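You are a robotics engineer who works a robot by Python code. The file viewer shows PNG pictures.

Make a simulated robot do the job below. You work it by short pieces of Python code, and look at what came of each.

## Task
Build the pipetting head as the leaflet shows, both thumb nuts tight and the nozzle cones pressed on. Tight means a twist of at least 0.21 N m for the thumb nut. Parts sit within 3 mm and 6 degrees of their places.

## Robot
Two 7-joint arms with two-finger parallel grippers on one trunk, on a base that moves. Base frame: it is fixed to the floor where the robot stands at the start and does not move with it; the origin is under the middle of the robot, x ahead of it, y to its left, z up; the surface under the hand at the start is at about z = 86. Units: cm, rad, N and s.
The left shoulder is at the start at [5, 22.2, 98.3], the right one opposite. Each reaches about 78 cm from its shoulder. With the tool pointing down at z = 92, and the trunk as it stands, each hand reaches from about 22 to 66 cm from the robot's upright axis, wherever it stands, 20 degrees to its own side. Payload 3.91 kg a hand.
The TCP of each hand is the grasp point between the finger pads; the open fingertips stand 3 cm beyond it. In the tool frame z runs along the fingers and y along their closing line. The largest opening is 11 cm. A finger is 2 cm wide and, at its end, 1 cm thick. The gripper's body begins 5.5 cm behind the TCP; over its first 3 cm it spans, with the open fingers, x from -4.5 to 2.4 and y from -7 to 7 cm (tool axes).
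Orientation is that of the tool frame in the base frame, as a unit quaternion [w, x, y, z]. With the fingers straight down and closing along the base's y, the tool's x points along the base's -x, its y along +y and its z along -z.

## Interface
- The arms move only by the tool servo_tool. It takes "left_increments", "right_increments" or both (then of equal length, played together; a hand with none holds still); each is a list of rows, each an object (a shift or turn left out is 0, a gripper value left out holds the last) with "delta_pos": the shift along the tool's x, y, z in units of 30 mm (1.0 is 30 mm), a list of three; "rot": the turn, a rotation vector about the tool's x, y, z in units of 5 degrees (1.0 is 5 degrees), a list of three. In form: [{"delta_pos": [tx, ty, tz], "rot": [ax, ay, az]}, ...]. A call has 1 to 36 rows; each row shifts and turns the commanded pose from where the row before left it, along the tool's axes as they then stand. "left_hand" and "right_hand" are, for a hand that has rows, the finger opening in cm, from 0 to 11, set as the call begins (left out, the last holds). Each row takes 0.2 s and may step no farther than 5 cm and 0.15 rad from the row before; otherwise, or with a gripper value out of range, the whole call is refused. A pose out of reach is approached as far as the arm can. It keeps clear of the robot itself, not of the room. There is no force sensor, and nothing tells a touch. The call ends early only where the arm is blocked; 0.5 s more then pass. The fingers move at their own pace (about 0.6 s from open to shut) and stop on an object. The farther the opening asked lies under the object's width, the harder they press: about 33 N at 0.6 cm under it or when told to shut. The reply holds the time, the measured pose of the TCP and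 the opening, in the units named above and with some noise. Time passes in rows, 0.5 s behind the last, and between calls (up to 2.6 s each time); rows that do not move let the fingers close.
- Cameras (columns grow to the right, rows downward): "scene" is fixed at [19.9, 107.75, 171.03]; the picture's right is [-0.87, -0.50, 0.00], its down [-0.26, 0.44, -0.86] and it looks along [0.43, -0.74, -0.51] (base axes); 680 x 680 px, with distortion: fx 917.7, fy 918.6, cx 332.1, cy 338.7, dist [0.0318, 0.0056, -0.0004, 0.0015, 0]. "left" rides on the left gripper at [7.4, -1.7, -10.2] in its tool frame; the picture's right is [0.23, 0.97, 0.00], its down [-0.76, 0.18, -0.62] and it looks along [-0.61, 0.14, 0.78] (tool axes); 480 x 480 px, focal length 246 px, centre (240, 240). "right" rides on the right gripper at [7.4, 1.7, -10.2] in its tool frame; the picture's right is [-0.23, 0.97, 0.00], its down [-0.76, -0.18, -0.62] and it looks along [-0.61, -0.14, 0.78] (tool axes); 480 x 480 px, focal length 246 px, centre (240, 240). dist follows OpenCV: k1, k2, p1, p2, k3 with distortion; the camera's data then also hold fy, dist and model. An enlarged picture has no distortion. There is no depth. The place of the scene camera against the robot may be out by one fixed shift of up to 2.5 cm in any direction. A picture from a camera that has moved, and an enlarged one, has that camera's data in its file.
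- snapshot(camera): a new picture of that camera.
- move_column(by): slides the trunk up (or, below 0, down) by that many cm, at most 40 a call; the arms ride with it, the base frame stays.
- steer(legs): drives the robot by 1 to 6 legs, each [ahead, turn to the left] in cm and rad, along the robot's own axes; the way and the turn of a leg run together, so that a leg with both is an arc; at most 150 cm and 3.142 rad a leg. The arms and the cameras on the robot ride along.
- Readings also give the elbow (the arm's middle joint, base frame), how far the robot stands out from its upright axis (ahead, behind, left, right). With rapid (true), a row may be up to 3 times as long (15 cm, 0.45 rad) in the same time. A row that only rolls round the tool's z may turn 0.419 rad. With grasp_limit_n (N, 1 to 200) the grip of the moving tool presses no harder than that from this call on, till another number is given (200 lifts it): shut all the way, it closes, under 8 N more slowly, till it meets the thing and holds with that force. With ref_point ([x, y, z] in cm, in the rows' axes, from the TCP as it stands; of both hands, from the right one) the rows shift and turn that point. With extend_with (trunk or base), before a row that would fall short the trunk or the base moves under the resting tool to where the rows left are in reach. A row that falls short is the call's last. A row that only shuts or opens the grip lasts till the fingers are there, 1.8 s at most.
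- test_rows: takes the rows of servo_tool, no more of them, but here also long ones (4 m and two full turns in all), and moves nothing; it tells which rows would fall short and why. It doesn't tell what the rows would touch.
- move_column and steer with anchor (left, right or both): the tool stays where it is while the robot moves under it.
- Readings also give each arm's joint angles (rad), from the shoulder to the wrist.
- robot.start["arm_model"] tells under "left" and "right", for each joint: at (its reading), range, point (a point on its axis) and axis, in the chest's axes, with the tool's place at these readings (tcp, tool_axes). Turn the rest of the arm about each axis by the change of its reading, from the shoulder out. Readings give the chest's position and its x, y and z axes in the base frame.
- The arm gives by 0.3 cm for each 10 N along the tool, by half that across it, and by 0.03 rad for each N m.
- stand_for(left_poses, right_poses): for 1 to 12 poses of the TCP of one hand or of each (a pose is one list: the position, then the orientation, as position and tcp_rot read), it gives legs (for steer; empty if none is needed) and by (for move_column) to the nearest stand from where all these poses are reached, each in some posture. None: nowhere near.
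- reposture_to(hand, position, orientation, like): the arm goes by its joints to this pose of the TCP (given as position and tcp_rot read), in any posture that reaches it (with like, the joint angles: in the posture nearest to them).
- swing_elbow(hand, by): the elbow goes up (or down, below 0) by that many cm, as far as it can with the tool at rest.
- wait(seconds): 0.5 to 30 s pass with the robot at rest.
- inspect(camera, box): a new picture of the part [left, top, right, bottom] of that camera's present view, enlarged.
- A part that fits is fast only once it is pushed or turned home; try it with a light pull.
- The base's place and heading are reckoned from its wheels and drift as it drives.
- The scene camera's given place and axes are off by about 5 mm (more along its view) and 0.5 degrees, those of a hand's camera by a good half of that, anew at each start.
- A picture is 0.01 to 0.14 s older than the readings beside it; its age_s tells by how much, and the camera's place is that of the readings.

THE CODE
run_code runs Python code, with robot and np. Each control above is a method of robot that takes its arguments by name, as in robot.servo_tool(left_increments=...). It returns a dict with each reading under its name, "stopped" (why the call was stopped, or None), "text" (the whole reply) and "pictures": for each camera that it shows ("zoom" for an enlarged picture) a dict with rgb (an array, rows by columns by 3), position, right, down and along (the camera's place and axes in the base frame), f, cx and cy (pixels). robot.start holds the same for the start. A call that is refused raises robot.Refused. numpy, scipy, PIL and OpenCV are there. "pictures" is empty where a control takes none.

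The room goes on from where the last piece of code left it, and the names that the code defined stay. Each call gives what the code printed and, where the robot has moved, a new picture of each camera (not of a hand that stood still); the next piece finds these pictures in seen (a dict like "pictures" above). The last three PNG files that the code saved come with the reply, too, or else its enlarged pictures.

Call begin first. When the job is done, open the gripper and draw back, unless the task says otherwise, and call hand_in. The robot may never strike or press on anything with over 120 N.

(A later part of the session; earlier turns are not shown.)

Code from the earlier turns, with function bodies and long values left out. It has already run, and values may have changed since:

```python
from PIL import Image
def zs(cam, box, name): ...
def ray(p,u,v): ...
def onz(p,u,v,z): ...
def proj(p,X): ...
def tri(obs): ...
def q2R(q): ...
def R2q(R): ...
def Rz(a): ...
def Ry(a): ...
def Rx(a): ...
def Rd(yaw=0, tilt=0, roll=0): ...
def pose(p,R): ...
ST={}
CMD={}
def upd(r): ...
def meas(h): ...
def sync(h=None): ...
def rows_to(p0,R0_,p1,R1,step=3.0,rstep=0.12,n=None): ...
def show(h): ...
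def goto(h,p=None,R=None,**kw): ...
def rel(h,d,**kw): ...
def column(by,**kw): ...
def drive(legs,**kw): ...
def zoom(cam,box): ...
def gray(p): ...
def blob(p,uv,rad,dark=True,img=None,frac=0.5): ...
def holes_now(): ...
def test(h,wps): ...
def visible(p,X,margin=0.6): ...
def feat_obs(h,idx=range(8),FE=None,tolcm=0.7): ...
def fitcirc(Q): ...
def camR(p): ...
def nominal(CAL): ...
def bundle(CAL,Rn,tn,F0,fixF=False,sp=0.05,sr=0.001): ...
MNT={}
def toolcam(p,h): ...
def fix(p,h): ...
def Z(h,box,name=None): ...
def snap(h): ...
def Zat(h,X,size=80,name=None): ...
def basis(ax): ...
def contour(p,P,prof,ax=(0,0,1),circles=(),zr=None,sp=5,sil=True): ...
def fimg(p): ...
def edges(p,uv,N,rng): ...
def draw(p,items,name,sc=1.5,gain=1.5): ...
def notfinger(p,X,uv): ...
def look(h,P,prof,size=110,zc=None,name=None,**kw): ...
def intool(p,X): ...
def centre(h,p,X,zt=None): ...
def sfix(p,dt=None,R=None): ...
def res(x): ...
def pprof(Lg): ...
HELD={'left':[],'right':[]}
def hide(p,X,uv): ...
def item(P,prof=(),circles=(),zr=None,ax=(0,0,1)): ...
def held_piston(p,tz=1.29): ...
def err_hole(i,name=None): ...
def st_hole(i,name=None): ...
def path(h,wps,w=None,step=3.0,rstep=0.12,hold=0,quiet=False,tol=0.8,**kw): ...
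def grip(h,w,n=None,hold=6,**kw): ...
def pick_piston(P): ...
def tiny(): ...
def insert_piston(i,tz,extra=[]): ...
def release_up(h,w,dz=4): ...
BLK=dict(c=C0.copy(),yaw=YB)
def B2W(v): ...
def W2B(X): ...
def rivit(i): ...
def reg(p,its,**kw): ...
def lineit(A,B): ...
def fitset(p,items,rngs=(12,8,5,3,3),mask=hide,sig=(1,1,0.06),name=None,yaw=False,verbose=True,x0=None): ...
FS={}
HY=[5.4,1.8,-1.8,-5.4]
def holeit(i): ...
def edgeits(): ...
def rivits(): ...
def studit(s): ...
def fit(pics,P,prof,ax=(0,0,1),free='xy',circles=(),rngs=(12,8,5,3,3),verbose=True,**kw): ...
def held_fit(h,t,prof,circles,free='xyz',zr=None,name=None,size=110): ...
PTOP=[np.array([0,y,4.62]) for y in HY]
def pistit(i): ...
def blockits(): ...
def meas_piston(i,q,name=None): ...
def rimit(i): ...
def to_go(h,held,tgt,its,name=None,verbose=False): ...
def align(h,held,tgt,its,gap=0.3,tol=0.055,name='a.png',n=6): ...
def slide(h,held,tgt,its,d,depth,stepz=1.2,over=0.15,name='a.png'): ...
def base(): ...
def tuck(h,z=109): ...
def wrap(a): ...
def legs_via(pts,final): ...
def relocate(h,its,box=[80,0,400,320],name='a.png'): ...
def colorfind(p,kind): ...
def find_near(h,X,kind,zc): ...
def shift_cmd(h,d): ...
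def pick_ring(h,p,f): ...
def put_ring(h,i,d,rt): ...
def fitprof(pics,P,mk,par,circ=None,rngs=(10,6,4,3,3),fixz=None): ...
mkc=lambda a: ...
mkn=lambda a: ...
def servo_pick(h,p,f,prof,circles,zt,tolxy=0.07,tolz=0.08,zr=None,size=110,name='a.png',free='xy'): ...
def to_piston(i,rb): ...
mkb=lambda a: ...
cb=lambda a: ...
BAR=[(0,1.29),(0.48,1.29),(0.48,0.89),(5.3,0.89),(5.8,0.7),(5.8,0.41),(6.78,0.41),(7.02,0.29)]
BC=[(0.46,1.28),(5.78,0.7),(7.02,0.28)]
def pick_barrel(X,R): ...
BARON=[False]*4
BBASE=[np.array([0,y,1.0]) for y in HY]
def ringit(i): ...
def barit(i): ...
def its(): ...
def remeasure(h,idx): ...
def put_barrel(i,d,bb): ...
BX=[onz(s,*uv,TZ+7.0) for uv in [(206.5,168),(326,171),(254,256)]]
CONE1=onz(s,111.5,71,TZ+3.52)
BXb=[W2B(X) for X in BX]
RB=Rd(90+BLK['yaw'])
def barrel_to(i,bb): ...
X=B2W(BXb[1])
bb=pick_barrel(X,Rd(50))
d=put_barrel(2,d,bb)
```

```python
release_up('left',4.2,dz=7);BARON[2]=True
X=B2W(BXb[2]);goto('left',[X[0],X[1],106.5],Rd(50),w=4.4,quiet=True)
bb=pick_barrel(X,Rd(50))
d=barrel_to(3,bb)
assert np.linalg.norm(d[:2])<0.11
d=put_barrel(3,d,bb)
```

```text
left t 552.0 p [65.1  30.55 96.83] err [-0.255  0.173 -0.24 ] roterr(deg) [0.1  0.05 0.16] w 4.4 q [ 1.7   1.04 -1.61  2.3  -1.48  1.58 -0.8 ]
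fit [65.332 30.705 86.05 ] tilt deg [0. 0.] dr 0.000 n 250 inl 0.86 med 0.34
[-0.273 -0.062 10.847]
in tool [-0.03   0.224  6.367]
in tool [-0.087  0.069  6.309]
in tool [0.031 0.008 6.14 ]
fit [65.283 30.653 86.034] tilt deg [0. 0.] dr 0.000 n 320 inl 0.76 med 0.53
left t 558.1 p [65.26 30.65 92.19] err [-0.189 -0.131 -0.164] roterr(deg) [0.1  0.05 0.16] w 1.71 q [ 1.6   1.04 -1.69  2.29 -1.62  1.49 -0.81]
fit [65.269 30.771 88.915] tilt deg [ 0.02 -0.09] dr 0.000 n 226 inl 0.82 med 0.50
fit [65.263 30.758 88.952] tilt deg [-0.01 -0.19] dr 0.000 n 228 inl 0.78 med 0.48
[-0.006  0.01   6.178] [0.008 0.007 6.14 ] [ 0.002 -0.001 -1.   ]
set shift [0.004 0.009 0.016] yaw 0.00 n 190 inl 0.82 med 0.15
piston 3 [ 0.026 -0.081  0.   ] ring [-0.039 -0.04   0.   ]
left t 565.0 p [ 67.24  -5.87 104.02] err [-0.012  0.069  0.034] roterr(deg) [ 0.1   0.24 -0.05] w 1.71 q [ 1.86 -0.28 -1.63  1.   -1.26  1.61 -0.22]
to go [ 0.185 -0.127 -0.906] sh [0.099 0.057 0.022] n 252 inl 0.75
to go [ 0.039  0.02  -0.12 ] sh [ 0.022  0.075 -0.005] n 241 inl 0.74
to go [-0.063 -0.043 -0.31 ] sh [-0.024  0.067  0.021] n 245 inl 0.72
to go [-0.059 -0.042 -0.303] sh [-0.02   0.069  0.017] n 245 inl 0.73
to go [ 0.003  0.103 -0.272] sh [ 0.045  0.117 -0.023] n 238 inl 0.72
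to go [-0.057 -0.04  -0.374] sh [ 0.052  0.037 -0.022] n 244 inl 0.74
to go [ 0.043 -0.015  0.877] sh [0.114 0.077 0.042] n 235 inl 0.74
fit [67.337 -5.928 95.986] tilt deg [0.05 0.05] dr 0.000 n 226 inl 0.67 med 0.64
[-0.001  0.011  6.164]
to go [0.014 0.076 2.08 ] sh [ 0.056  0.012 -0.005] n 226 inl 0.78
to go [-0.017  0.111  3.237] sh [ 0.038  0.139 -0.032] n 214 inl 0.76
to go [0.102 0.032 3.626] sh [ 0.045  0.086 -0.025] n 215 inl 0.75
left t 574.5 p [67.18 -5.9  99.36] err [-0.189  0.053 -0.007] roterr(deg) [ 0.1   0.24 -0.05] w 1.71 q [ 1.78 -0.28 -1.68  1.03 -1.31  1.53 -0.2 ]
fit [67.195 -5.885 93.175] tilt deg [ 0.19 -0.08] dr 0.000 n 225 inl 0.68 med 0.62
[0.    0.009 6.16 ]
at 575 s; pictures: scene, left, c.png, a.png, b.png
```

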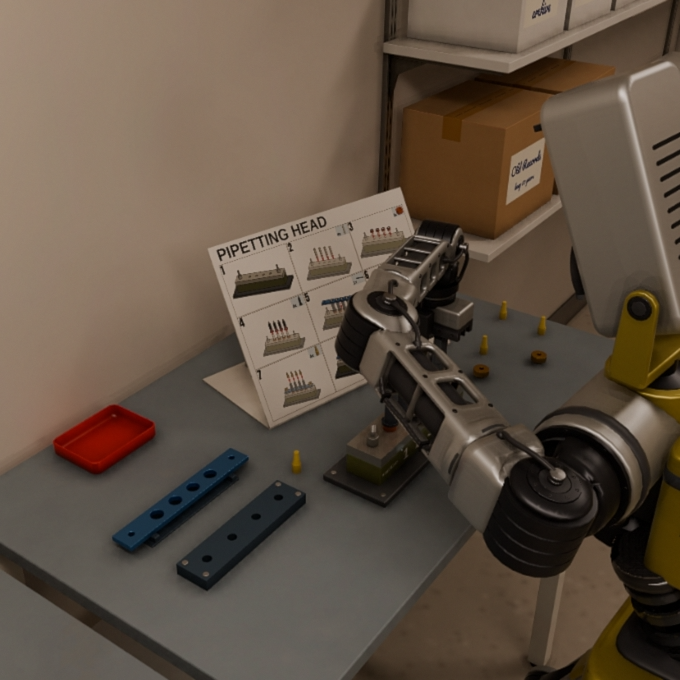

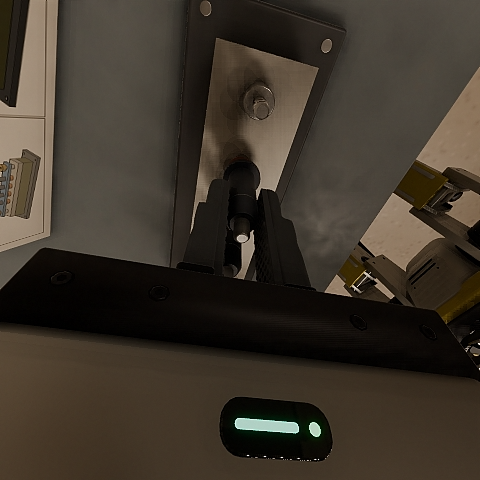

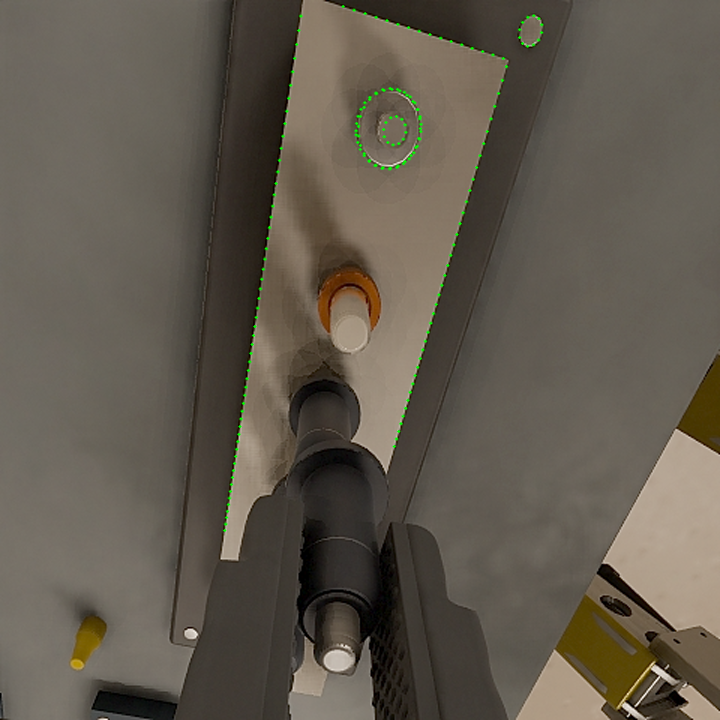

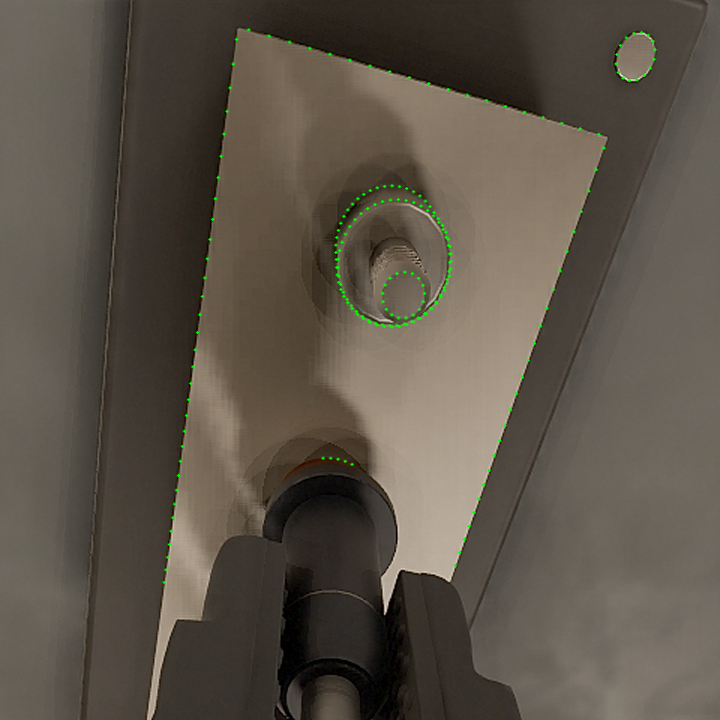

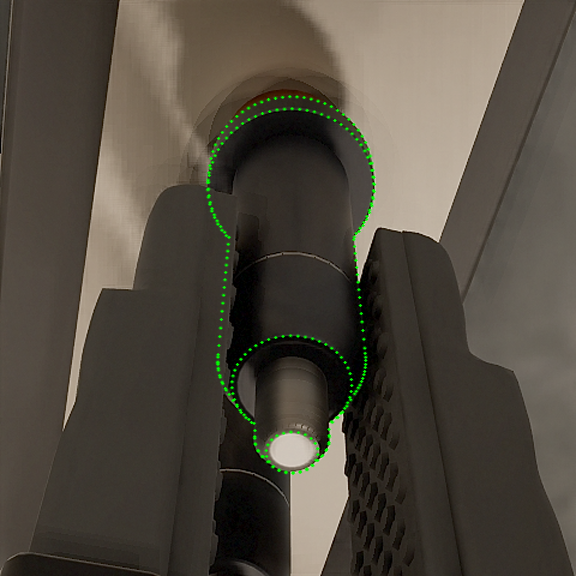

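```python
release_up('left',4.2,dz=7);BARON[3]=True
goto('left',B2W([0,1,107-92.2]),RB,w=11,hold=3)
p=Z('left',[110,0,390,280]);q=reg(p,blockits(),name='c.png')
for i in range(4):
    f=fit(q,B2W(BBASE[i]),BAR,circles=BC,free='xy',zr=(5,7.1),rngs=(6,4,3));print(i,W2B(f[0])-BBASE[i])
path('left',[([80,20,107],Rd(60)),([87,27,101],Rd(82))],hold=3)
Q1=Z('left',[100,0,400,300],'a.png')
goto('left',[85,28,99],Rd(-8,12),hold=3)
Q2=Z('left',[40,0,440,400],'b.png')
```

```text
left t 578.7 p [ 68.05   0.35 106.68] err [-0.055 -0.054 -0.326] roterr(deg) [ 0.    0.   -0.05] w 11.01 q [ 1.92 -0.05 -1.61  1.27 -1.22  1.62 -0.17]
set shift [ 0.04  -0.017  0.002] yaw 0.00 n 242 inl 0.87 med 0.24
fit [68.726  4.84  93.206] tilt deg [0. 0.] dr 0.000 n 54 inl 0.65 med 0.65
0 [ 0.024  0.079 -0.   ]
fit [68.284  1.221 93.206] tilt deg [0. 0.] dr 0.000 n 60 inl 0.65 med 0.48
1 [ 0.069  0.034 -0.   ]
fit [67.74  -2.402 93.206] tilt deg [0. 0.] dr 0.000 n 70 inl 0.69 med 0.47
2 [ 0.012 -0.029 -0.   ]
fit [67.171 -5.921 93.206] tilt deg [0. 0.] dr 0.000 n 71 inl 0.83 med 0.11
3 [-0.083  0.007 -0.   ]
left t 581.8 p [ 86.97  27.01 100.56] err [-0.03  0.01 -0.44] roterr(deg) [ 0.01  0.16 -0.03] w 11.01 q [ 1.77  0.59 -1.71  1.24 -1.4   1.61 -0.86]
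left t 585.3 p [84.88 28.14 98.71] err [-0.12  0.14 -0.29] roterr(deg) [ 0.24 -0.1   0.18] w 11.01 q [ 1.76  0.77 -1.71  1.61 -1.6   1.44 -2.22]
at 585 s; pictures: scene, left, c.png, a.png, b.png
```

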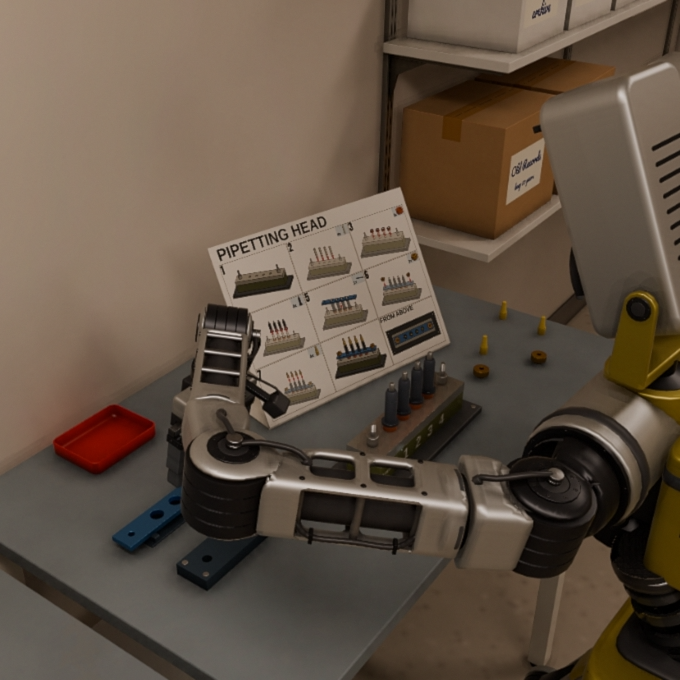

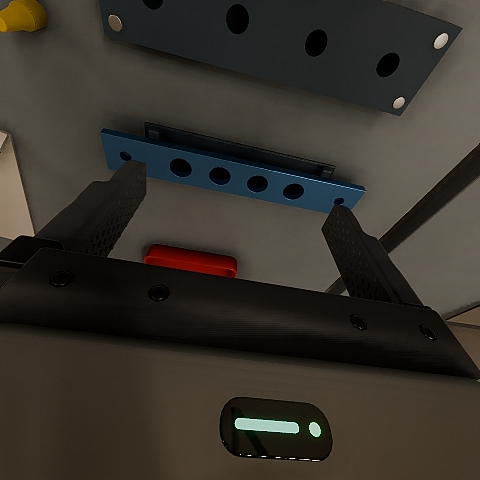

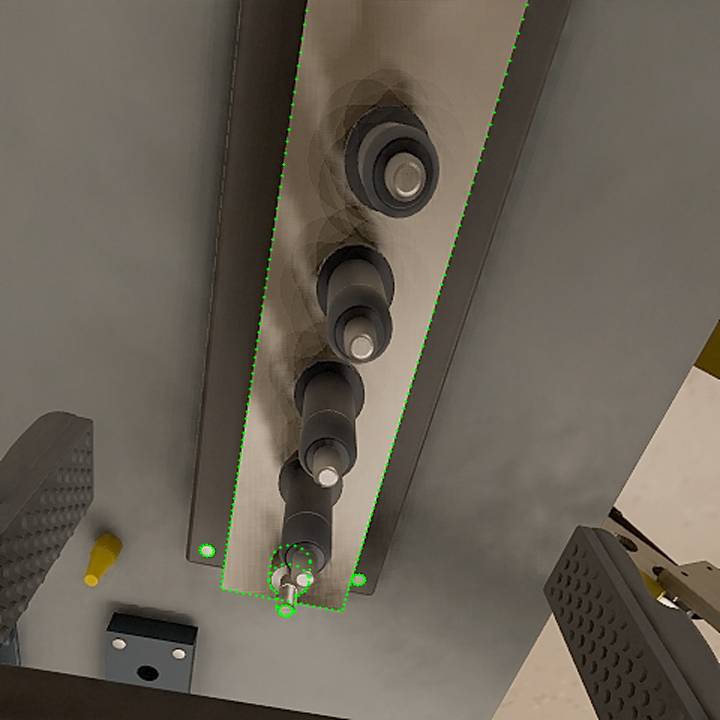

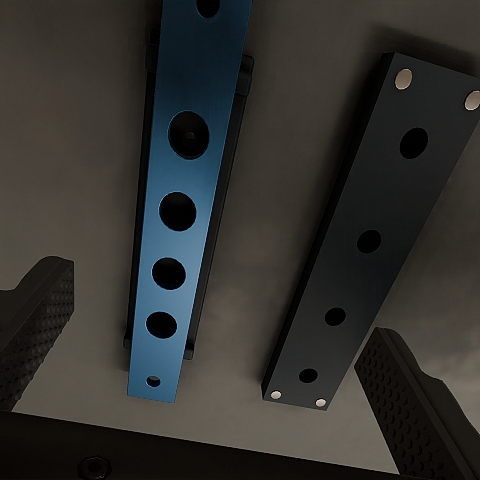

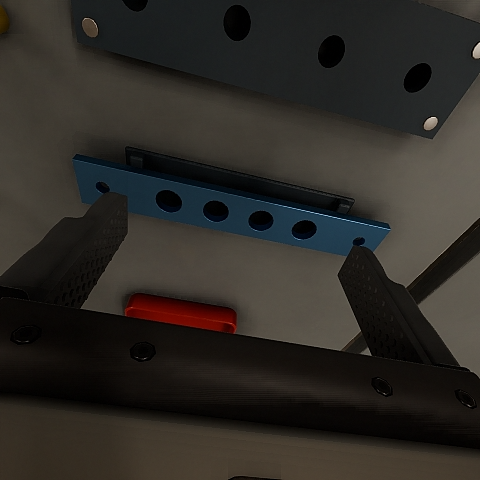

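```python
a=[(188,135),(178,211),(169,273),(161,324),(153.5,381)];b=[(169,200.5),(216,211),(260.5,220),(304,229),(359,241)]
PH=np.array([tri([(Q1,*u),(Q2,*v)])[0] for u,v in zip(a,b)]);print(PH,np.linalg.norm(np.diff(PH,axis=0),axis=1))
pc_=PH[:4].mean(0);dv=PH[4]-PH[0];PL=dict(c=pc_,yaw=np.degrees(np.arctan2(dv[1],dv[0]))-90);print(PL)
def P2W(v,PLx=None):
    PLx=PL if PLx is None else PLx;return PLx['c']+np.array(v,float)@Rz(PLx['yaw']).T
def W2P(X): return (np.array(X)-PL['c'])@Rz(PL['yaw'])
for q,uv in [(Q1,(127,396)),(Q1,(175,403)),(Q2,(73,160)),(Q2,(82,203)),(Q2,(390,229)),(Q2,(102.5,187.5))]: print(W2P(onz(q,*uv,pc_[2])))
for k in range(5):
    bl=blob(Q1,a[k],[21,18,16,14,6][k]);Qq=np.array([onz(Q1,*u,pc_[2]) for u in bl['pts']]);c=fitcirc(Qq[:,:2]);print(W2P([c[0],c[1],pc_[2]]),c[2:])
Q3=Zat('left',P2W([0,7.5,0]),110);Q4=Zat('left',P2W([0,-7.5,0]),110)
Image.fromarray(np.hstack([draw(g,[],None,sc=1.4,gain=2.2) for g in (Q4,Q3)])).save('a.png')
```

```text
[[89.25  22.473 87.807]
 [89.685 26.076 87.913]
 [90.154 29.661 87.894]
 [90.69  33.314 87.788]
 [91.277 38.119 87.899]] [3.63  3.615 3.694 4.842]
{'c': array([89.944, 27.881, 87.85 ]), 'yaw': np.float64(-7.383555773233482)}
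[ 1.837 12.322  0.   ]
[-1.84  12.235  0.   ]
[ -1.691 -12.082   0.   ]
[  1.875 -12.14    0.   ]
[-1.74  12.006  0.   ]
[  0.046 -10.358   0.   ]
[-0.035 -5.385  0.   ] (np.float64(1.0140145888413754), 0.00720498133207675)
[-0.022 -1.727  0.   ] (np.float64(1.0177182668159026), 0.006540407234397027)
[-0.011  1.933  0.   ] (np.float64(1.0180319356082859), 0.006235234664198353)
[-0.004  5.595  0.   ] (np.float64(1.0125570119748157), 0.007334036489831732)
[ 0.009 10.461  0.   ] (np.float64(0.5075346010111014), 0.013522626892757955)
at 585 s; pictures: a.png
```

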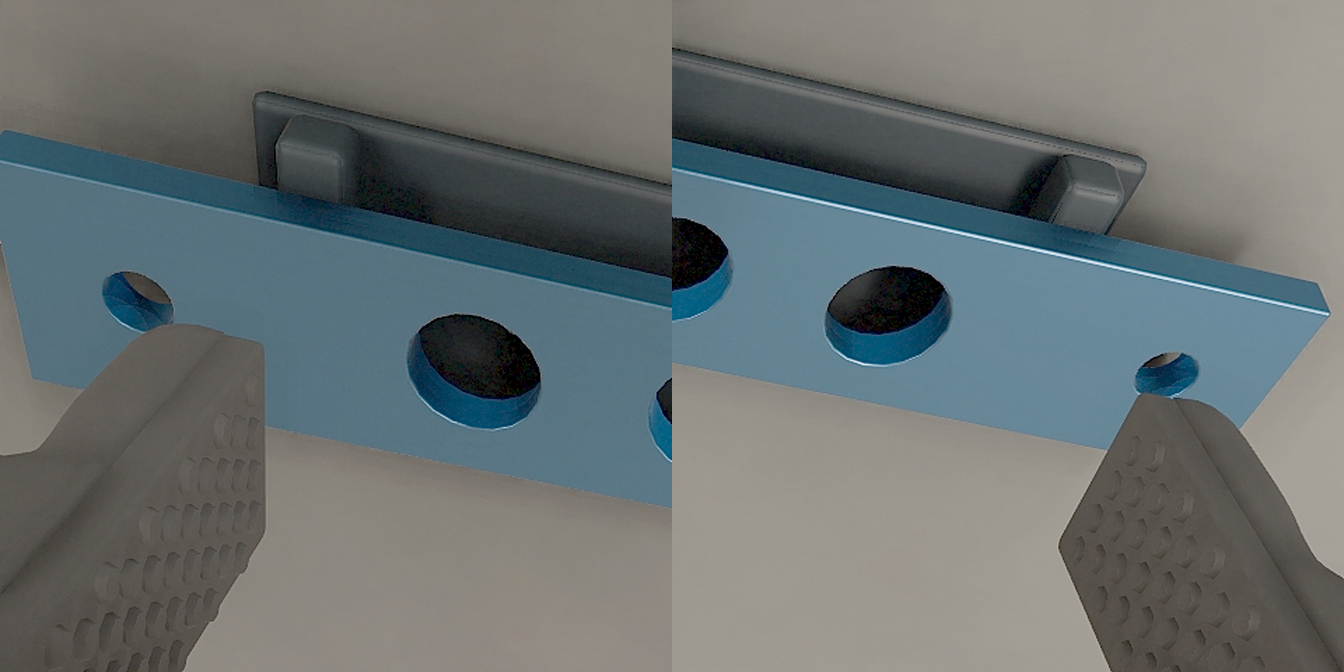

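```python
def plateits(PLx):
    o=[item(P2W([0,y,0],PLx),circles=[(0,1.0)]) for y in HY]+[item(P2W([0,s*10.2,0],PLx),circles=[(0,0.5)]) for s in(1,-1)]
    c=[P2W([a*1.79,b*12.0,0],PLx) for a,b in((1,1),(1,-1),(-1,-1),(-1,1))]
    return o+[lineit(c[k],c[(k+1)%4]) for k in range(4)]
def fitplate(p,PLx,name=None,sigz=0.3,rngs=(12,8,5,3,3),mask=notfinger):
    x=fitset(p,plateits(PLx),sig=(1,1,sigz),yaw=True,name=name,rngs=rngs,mask=mask);cen=FS['cen']
    return dict(c=(PLx['c']-cen)@Rz(np.degrees(x[3])).T+cen+x[:3],yaw=PLx['yaw']+np.degrees(x[3]))
PL['c'][2]=88.2
pl=fitplate(Q1,PL,'a.png');print(pl);PL=pl
RPL=Rd(90+PL['yaw'])
path('left',[(PL['c']+[0,0,10],Rd(45)),(PL['c']+[0,0,4.5],RPL)],w=6.4,hold=4)
p=Z('left',[130,0,370,240]);pl=fitplate(p,PL,'b.png');print(pl,intool(p,pl['c']))
```

```text
set shift [-0.031 -0.027  0.004] yaw -0.17 n 263 inl 0.97 med 0.15
{'c': array([89.913, 27.854, 88.204]), 'yaw': np.float64(-7.550652741506024)}
left t 589.0 p [89.78 28.13 92.52] err [-0.133  0.276 -0.184] roterr(deg) [-0.06  0.25  0.26] w 6.36 q [ 1.64  0.54 -1.77  1.09 -1.44  1.45 -0.95]
set shift [ 0.034  0.041 -0.025] yaw 0.18 n 218 inl 0.90 med 0.50
{'c': array([89.947, 27.895, 88.179]), 'yaw': np.float64(-7.371011344171304)} [ 0.209 -0.224  4.331]
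at 589 s; pictures: scene, left, a.png, b.png
```

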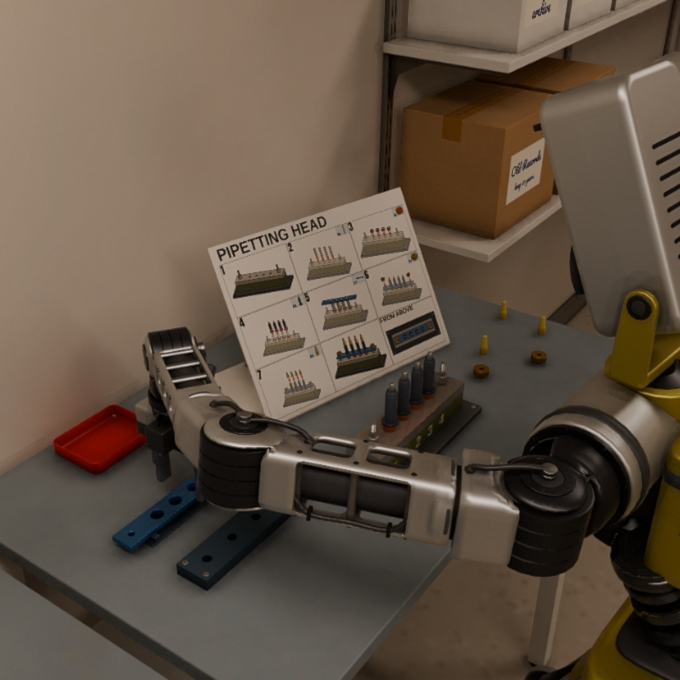

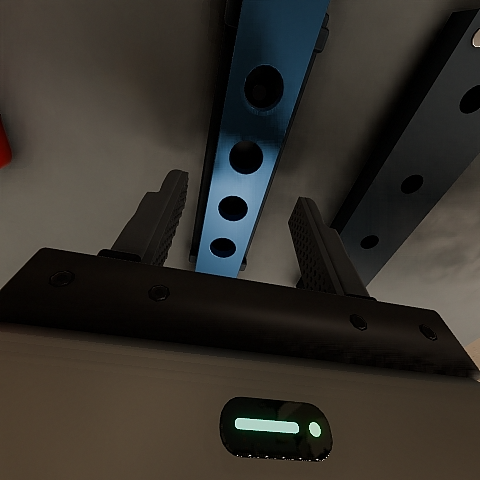

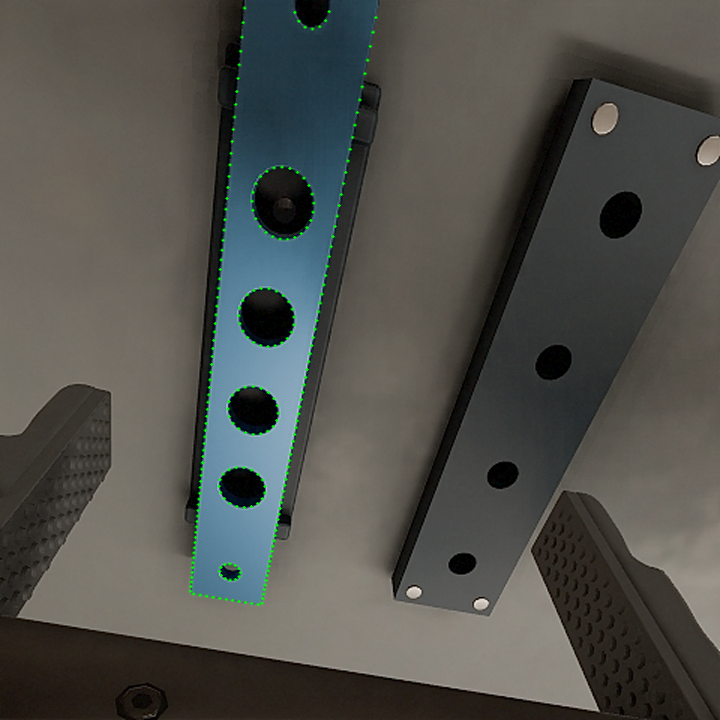

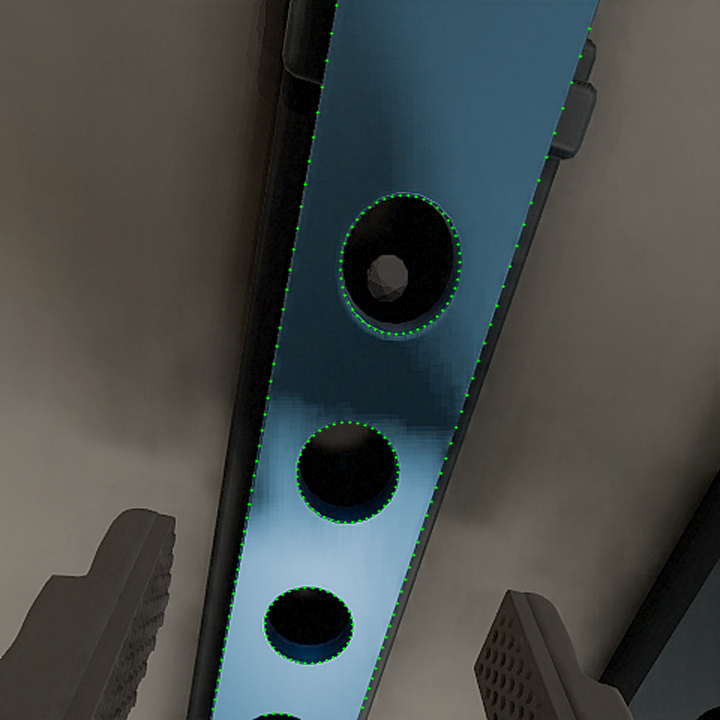

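```python
PL=pl
for k in range(5):
    t,d=centre('left',p,pl['c'],1.9);print(t)
    if k>0 and np.linalg.norm(t[:2])<0.08 and abs(t[2]-1.9)<0.12: break
    rel('left',d*(1 if k==0 else 0.85),step=1.2,hold=3,quiet=True)
    p=Z('left',[130,0,370,240]);pl=fitplate(p,PL,'a.png',sigz=0.1)
print(np.degrees(np.arctan2(-p['Rt'][1,0],-p['Rt'][0,0]))-90,pl['yaw'],p['Rt'][:,2])
grip('left',0,33);assert 3.3<ST['left_grip_width']<3.7
def held_plate(t,name=None):
    p=Z('left',[130,0,370,240]);ty=np.degrees(np.arctan2(-p['Rt'][1,0],-p['Rt'][0,0]))-90
    pl=fitplate(p,dict(c=p['pt']+p['Rt']@t,yaw=ty),name,sigz=0.1,rngs=(6,4,3,3))
    return intool(p,pl['c']),pl['yaw']-ty
print(held_plate(t))
rel('left',[0,0,3],step=1,hold=2)
pt_,py_=held_plate(t,'b.png');print(pt_,py_)
```

```text
[ 0.209 -0.224  4.331]
set shift [-0.045 -0.058 -0.089] yaw -0.11 n 203 inl 0.65 med 0.67
[0.052 0.206 1.828]
set shift [-0.016 -0.007 -0.04 ] yaw -0.11 n 200 inl 0.82 med 0.63
[-0.11  -0.029  1.969]
set shift [-0.109 -0.056 -0.111] yaw -0.20 n 203 inl 0.81 med 0.64
[-0.008 -0.077  1.973]
-7.230799819638705 -7.56653631893074 [-0.006 -0.004 -1.   ]
left t 594.3 p [89.83 27.89 90.03] err [-0.128  0.206 -0.247] roterr(deg) [-0.05  0.41  0.26] w 3.56 q [ 1.59  0.52 -1.78  1.07 -1.45  1.41 -0.96]
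set shift [-0.094  0.02   0.048] yaw -0.24 n 183 inl 0.70 med 0.58
(array([-0.016,  0.02 ,  1.925]), np.float64(-0.23912249942810693))
left t 595.5 p [89.86 27.77 92.98] err [-0.098  0.086 -0.297] roterr(deg) [-0.06  0.25  0.26] w 3.56 q [ 1.64  0.53 -1.76  1.08 -1.44  1.46 -0.95]
set shift [-0.092 -0.017  0.092] yaw -0.27 n 183 inl 0.83 med 0.59
[0.021 0.013 1.881] -0.2688406101067464
at 595 s; pictures: scene, left, a.png, b.png
```

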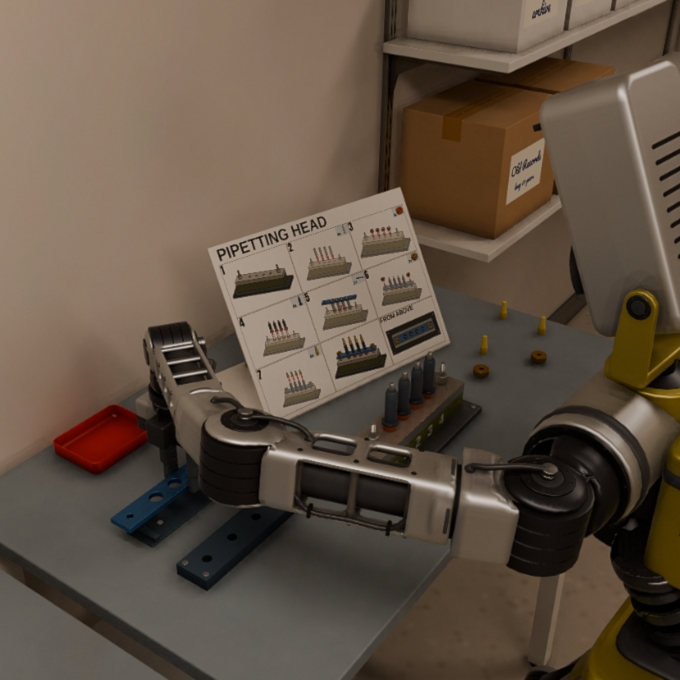

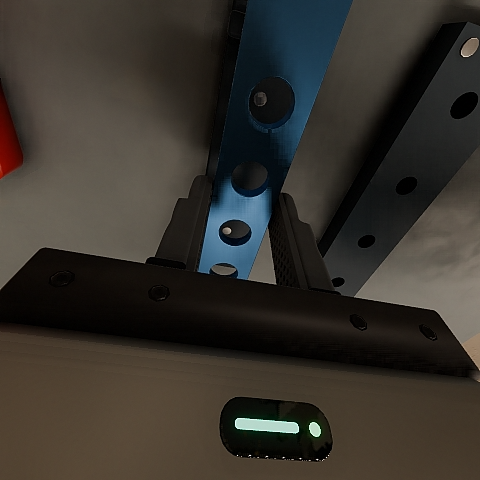

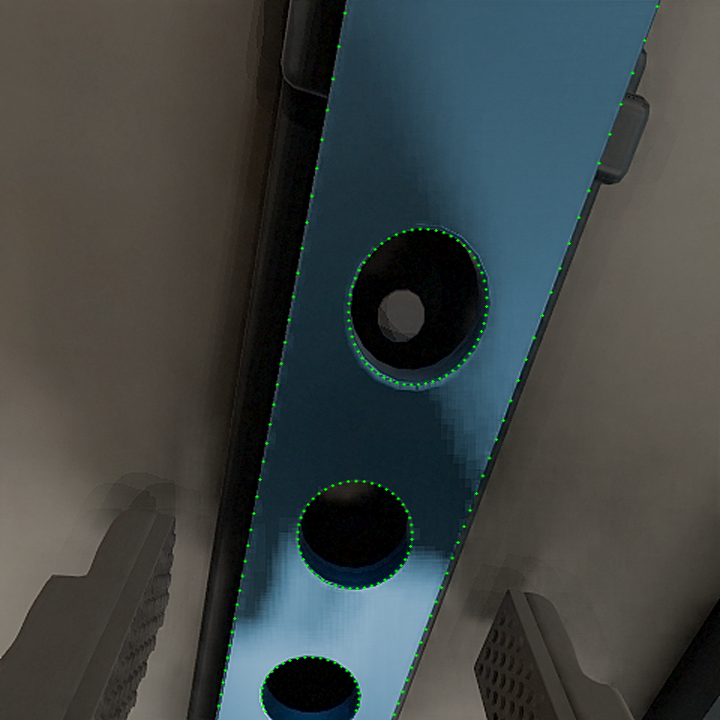

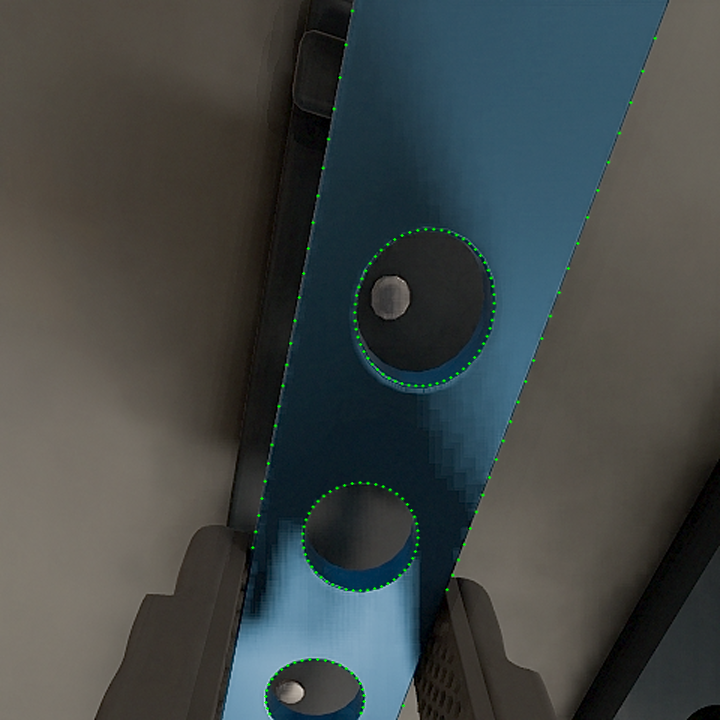

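```python
pt_=np.array([0.0,0.015,1.9]);py_=-0.25
HELD['left']=[]
_hide=hide
PLHELD=[True]
def hideplate(p,X,uv):
    ok=notfinger(p,X,uv);c=MNT['left'][1];Xt=(X-p['pt'])@p['Rt'];d=Xt-c
    inside=np.zeros(len(X),bool);inhole=np.ones((4,len(X)),bool)
    for z in (pt_[2],pt_[2]+0.8):
        t=(z-c[2])/d[:,2];Q=c+d*t[:,None]-pt_;front=t<1
        inside|=front&(np.abs(Q[:,0])<12.05)&(np.abs(Q[:,1])<1.9)
        for k,y in enumerate(HY): inhole[k]&=~front|(np.hypot(Q[:,0]-y,Q[:,1])<0.93)
    return ok&(~inside|inhole.any(0))
def baseits():
    c=[B2W([a*BW,b*BL,-4.95]) for a,b in((1,1),(1,-1),(-1,-1),(-1,1))]
    return [lineit(c[k],c[(k+1)%4]) for k in range(4)]
RPB=Rd(90+BLK['yaw']+0.25)
path('left',[([89.9,27.7,100],None),([73,24,106],None),(B2W([0,0,106-92.2]),RPB),(B2W([0,0,8.0+2.7+1.0]),None,1)],hold=3)
p=Z('left',[80,0,400,320])
x=fitset(p,its(),mask=hideplate,yaw=True,name='a.png',rngs=(8,5,3,3))
Z('scene',[350,320,480,450],'b.png');
```

```text
left t 600.5 p [ 67.88  -0.42 103.7 ] err [-0.092  0.168 -0.206] roterr(deg) [-0.08  0.09  0.03] w 3.56 q [ 1.87 -0.07 -1.63  1.28 -1.26  1.58 -0.15]
set shift [0.035 0.039 0.003] yaw -0.90 n 161 inl 0.70 med 0.63
at 601 s; pictures: scene, left, a.png, b.png
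```

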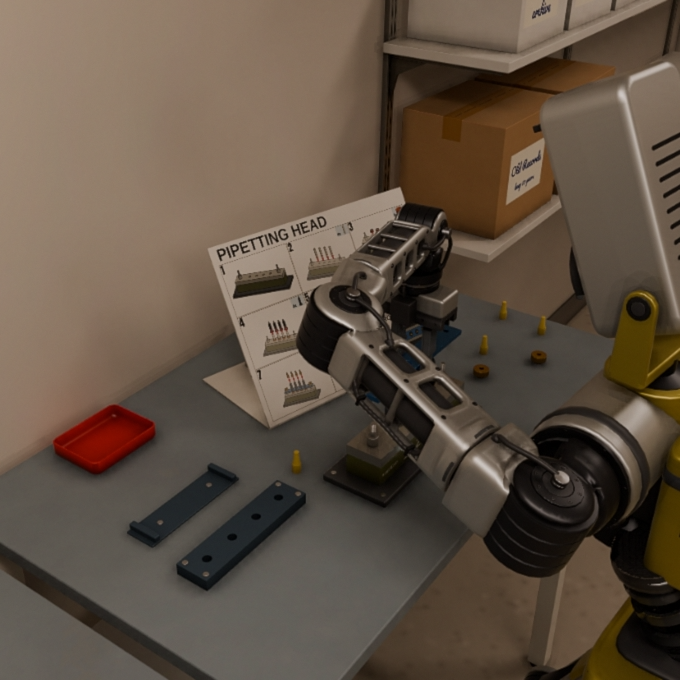

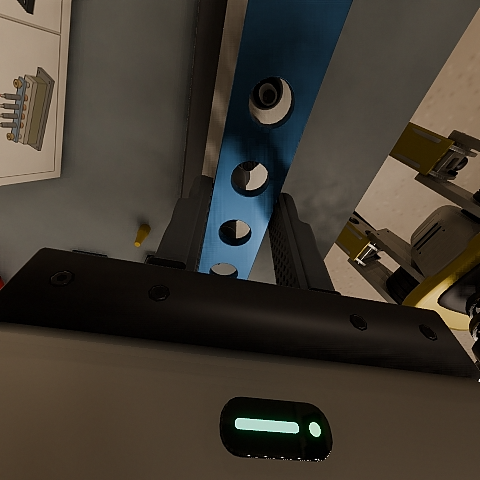

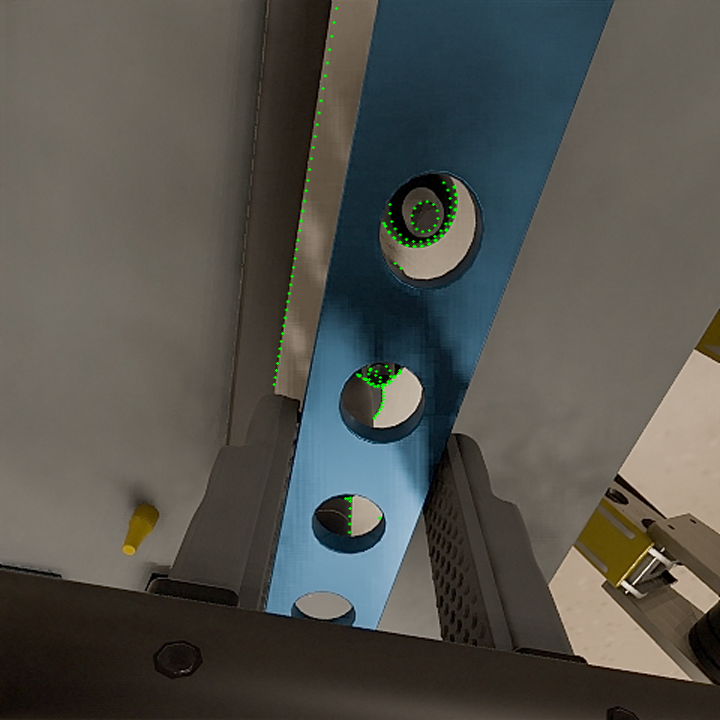

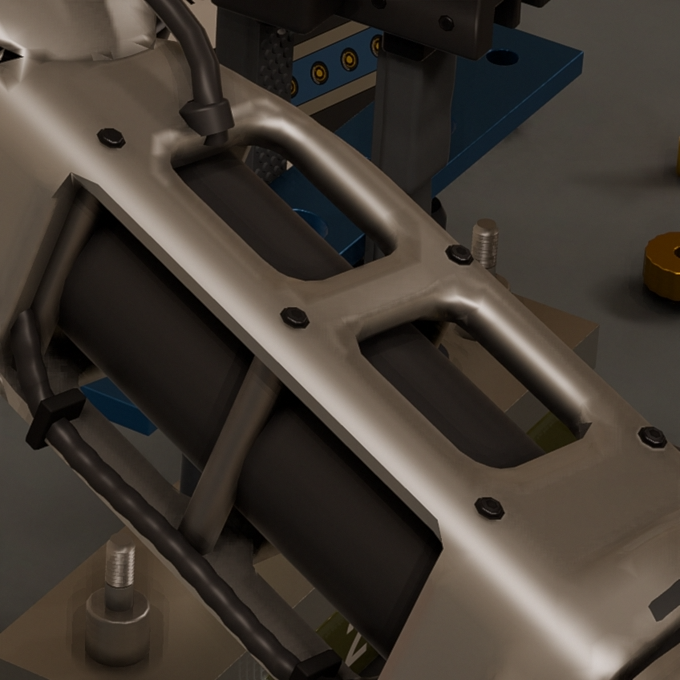

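```python
for i,o in enumerate([(0.024,0.079),(0.069,0.034),(0.012,-0.029),(-0.083,0.007)]): BBASE[i]=np.array([o[0],HY[i]+o[1],1.0])
def barit(i): return item(B2W(BBASE[i]),BAR,BC,zr=(3,7.1))
def plate_go(name='a.png'):
    p=Z('left',[110,0,390,280])
    e=fitset(p,[edgeits()[0]],mask=hideplate,yaw=True,sig=(1,0.001,0.001),rngs=(8,5,3,3),verbose=False)
    sh=fitset(p,edgeits()*2+[barit(k) for k in range(4)]+rivits(),mask=hideplate,name=name,rngs=(8,5,3,3),verbose=False,sig=(0.3,0.3,0.05))
    ty=np.degrees(np.arctan2(-p['Rt'][1,0],-p['Rt'][0,0]))-90
    d=B2W([0,0,1.5])+sh-(p['pt']+p['Rt']@(pt_+[0,0,0.8]))
    print('to go',d,'sh',sh,'yaw err %.2f (edge %.2f)'%(BLK['yaw']-ty-py_,BLK['yaw']+np.degrees(e[3])-ty-py_),'tool z',p['Rt'][:,2],'inl %.2f'%FS['inl'])
    return d,BLK['yaw']+np.degrees(e[3])-ty-py_
d,ye=plate_go()
rel('left',[d[0],d[1],-0.9],step=0.5,hold=3,quiet=True);d,ye=plate_go()
rel('left',[0.8*d[0],0.8*d[1],d[2]+5.6],step=0.4,hold=3,quiet=True);d,ye=plate_go()
print(held_plate(pt_))
```

```text
to go [ 0.073 -0.094 -7.212] sh [0.035 0.041 0.05 ] yaw err -0.08 (edge -0.04) tool z [-0.001 -0.001 -1.   ] inl 0.91
to go [ 0.044 -0.01  -6.357] sh [ 0.079 -0.067  0.041] yaw err -0.18 (edge -0.04) tool z [ 0.    -0.001 -1.   ] inl 0.79
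to go [-0.055 -0.047 -5.637] sh [ 0.007  0.013 -0.005] yaw err -0.14 (edge -0.02) tool z [-0.001 -0.    -1.   ] inl 0.70
set shift [ 0.    -0.009 -0.013] yaw -0.35 n 184 inl 0.86 med 0.39
(array([0.009, 0.014, 1.913]), np.float64(-0.3521641425055426))
at 603 s; pictures: scene, left, a.png
```

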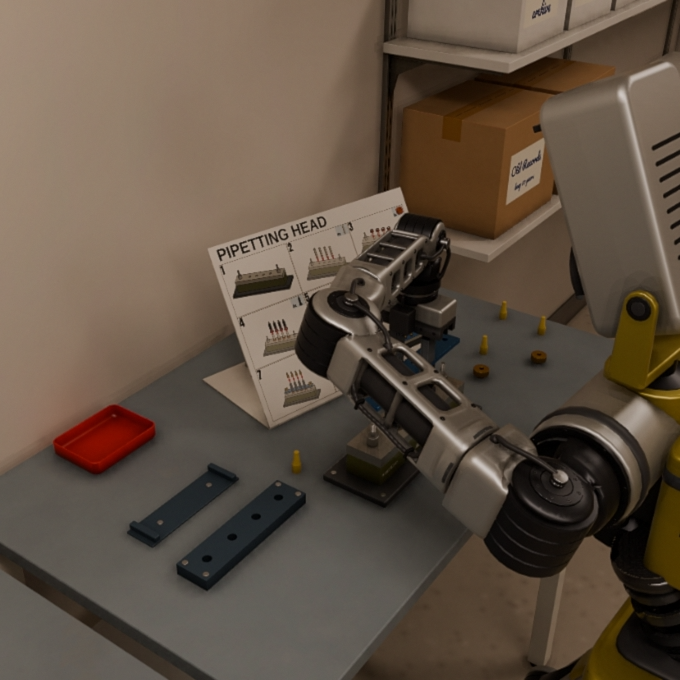

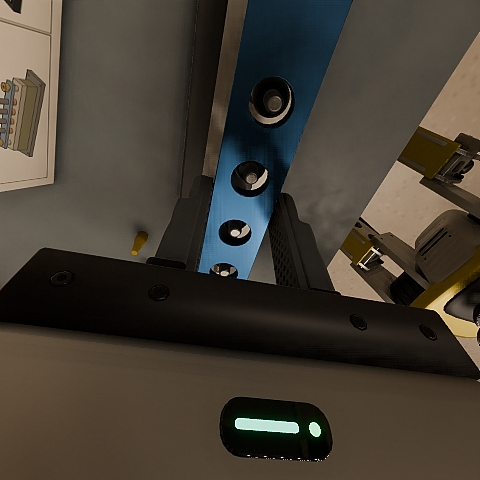

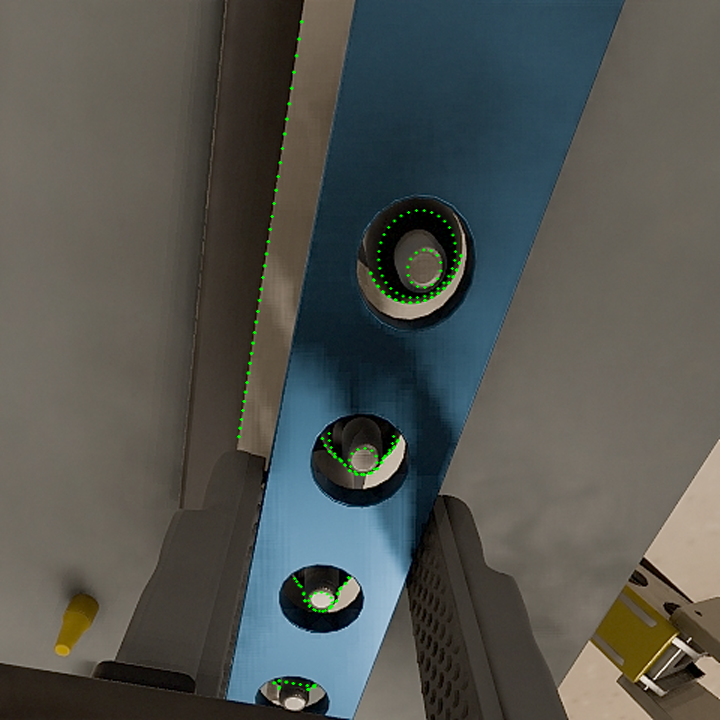

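```python
rel('left',[0.7*d[0],0.7*d[1],d[2]+4.2],step=0.3,hold=3,quiet=True);d,ye=plate_go();print(held_plate(pt_))
assert abs(d[2]+4.2)<0.35
rel('left',[0.7*d[0],0.7*d[1],d[2]+2.55],step=0.4,hold=3,quiet=True);d,ye=plate_go();print(held_plate(pt_))
Z('scene',[350,340,470,460],'b.png');
```

```text
to go [-0.036  0.044 -4.102] sh [-0.029 -0.003 -0.019] yaw err -0.17 (edge -0.04) tool z [-0.002 -0.001 -1.   ] inl 0.53
set shift [-0.003  0.011 -0.045] yaw -0.33 n 183 inl 0.85 med 0.52
(array([-0.011,  0.02 ,  1.945]), np.float64(-0.33095759887645393))
to go [-0.045  0.061 -3.597] sh [0.084 0.022 0.043] yaw err -0.25 (edge -0.19) tool z [ 0.006 -0.014 -1.   ] inl 0.43
set shift [-0.    -0.006 -0.036] yaw -0.40 n 182 inl 0.70 med 0.49
(array([0.005, 0.015, 1.936]), np.float64(-0.3957220794798184))
at 606 s; pictures: scene, left, a.png, b.png
```

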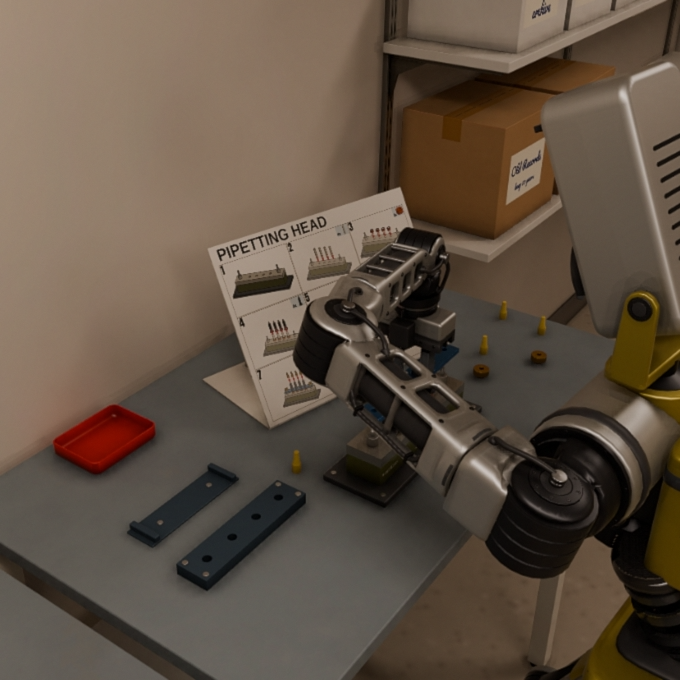

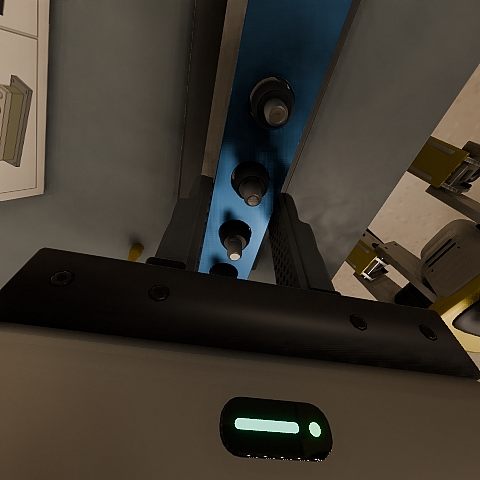

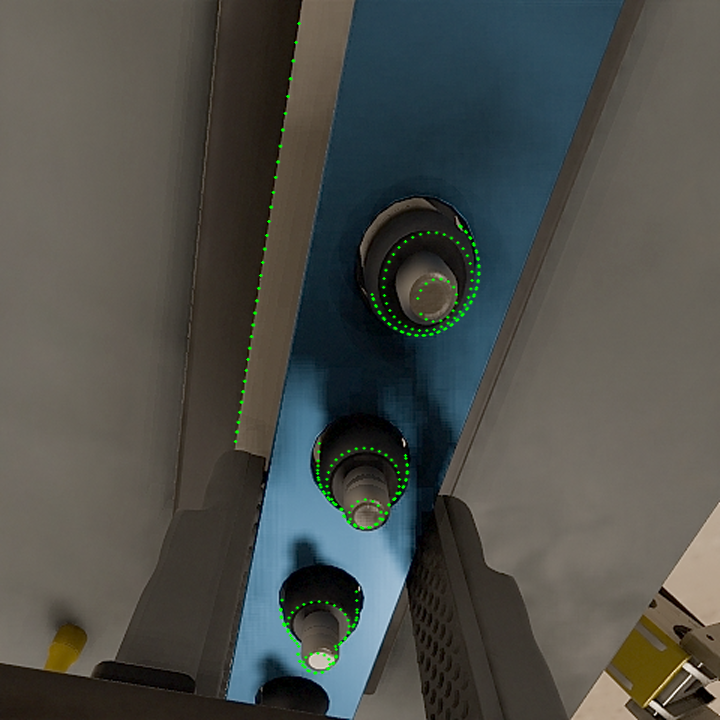

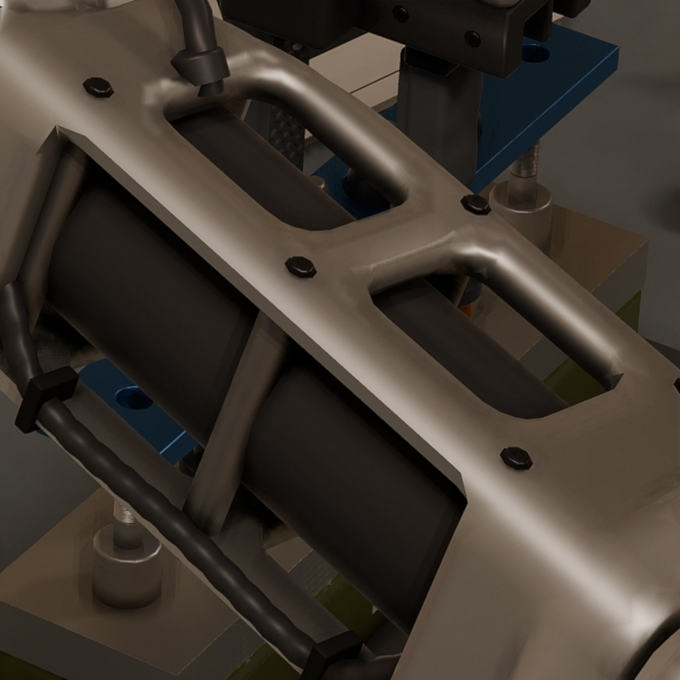

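```python
show('left')
za=Z('left',[235,65,305,135]);zb_=Z('left',[215,145,285,215]);zc_=Z('left',[200,200,270,270])
Image.fromarray(np.hstack([draw(g,[],None,sc=1,gain=2.4) for g in (za,zb_,zc_)])).save('a.png')
rel('left',[0,0,1.0],step=0.4,hold=3,tol=1.5);d,ye=plate_go('c.png')
za=Z('left',[235,65,305,135]);zb_=Z('left',[215,145,285,215]);zc_=Z('left',[200,200,270,270])
Image.fromarray(np.hstack([draw(g,[],None,sc=1,gain=2.4) for g in (za,zb_,zc_)])).save('b.png')
```

```text
left t 605.9 p [ 68.08  -0.58 100.03] err [0.064 0.11  0.77 ] roterr(deg) [-0.83 -0.27  0.35] w 3.57 q [ 1.81 -0.07 -1.68  1.31 -1.32  1.5  -0.13]
left t 607.5 p [ 67.84  -0.63 100.12] err [-0.176  0.06  -0.14 ] roterr(deg) [0.09 0.08 0.03] w 3.56 q [ 1.81 -0.07 -1.68  1.3  -1.31  1.52 -0.13]
to go [ 0.094  0.064 -3.671] sh [ 0.031  0.012 -0.001] yaw err -0.05 (edge -0.00) tool z [-0.002 -0.    -1.   ] inl 0.62
at 607 s; pictures: scene, a.png, c.png, b.png
```

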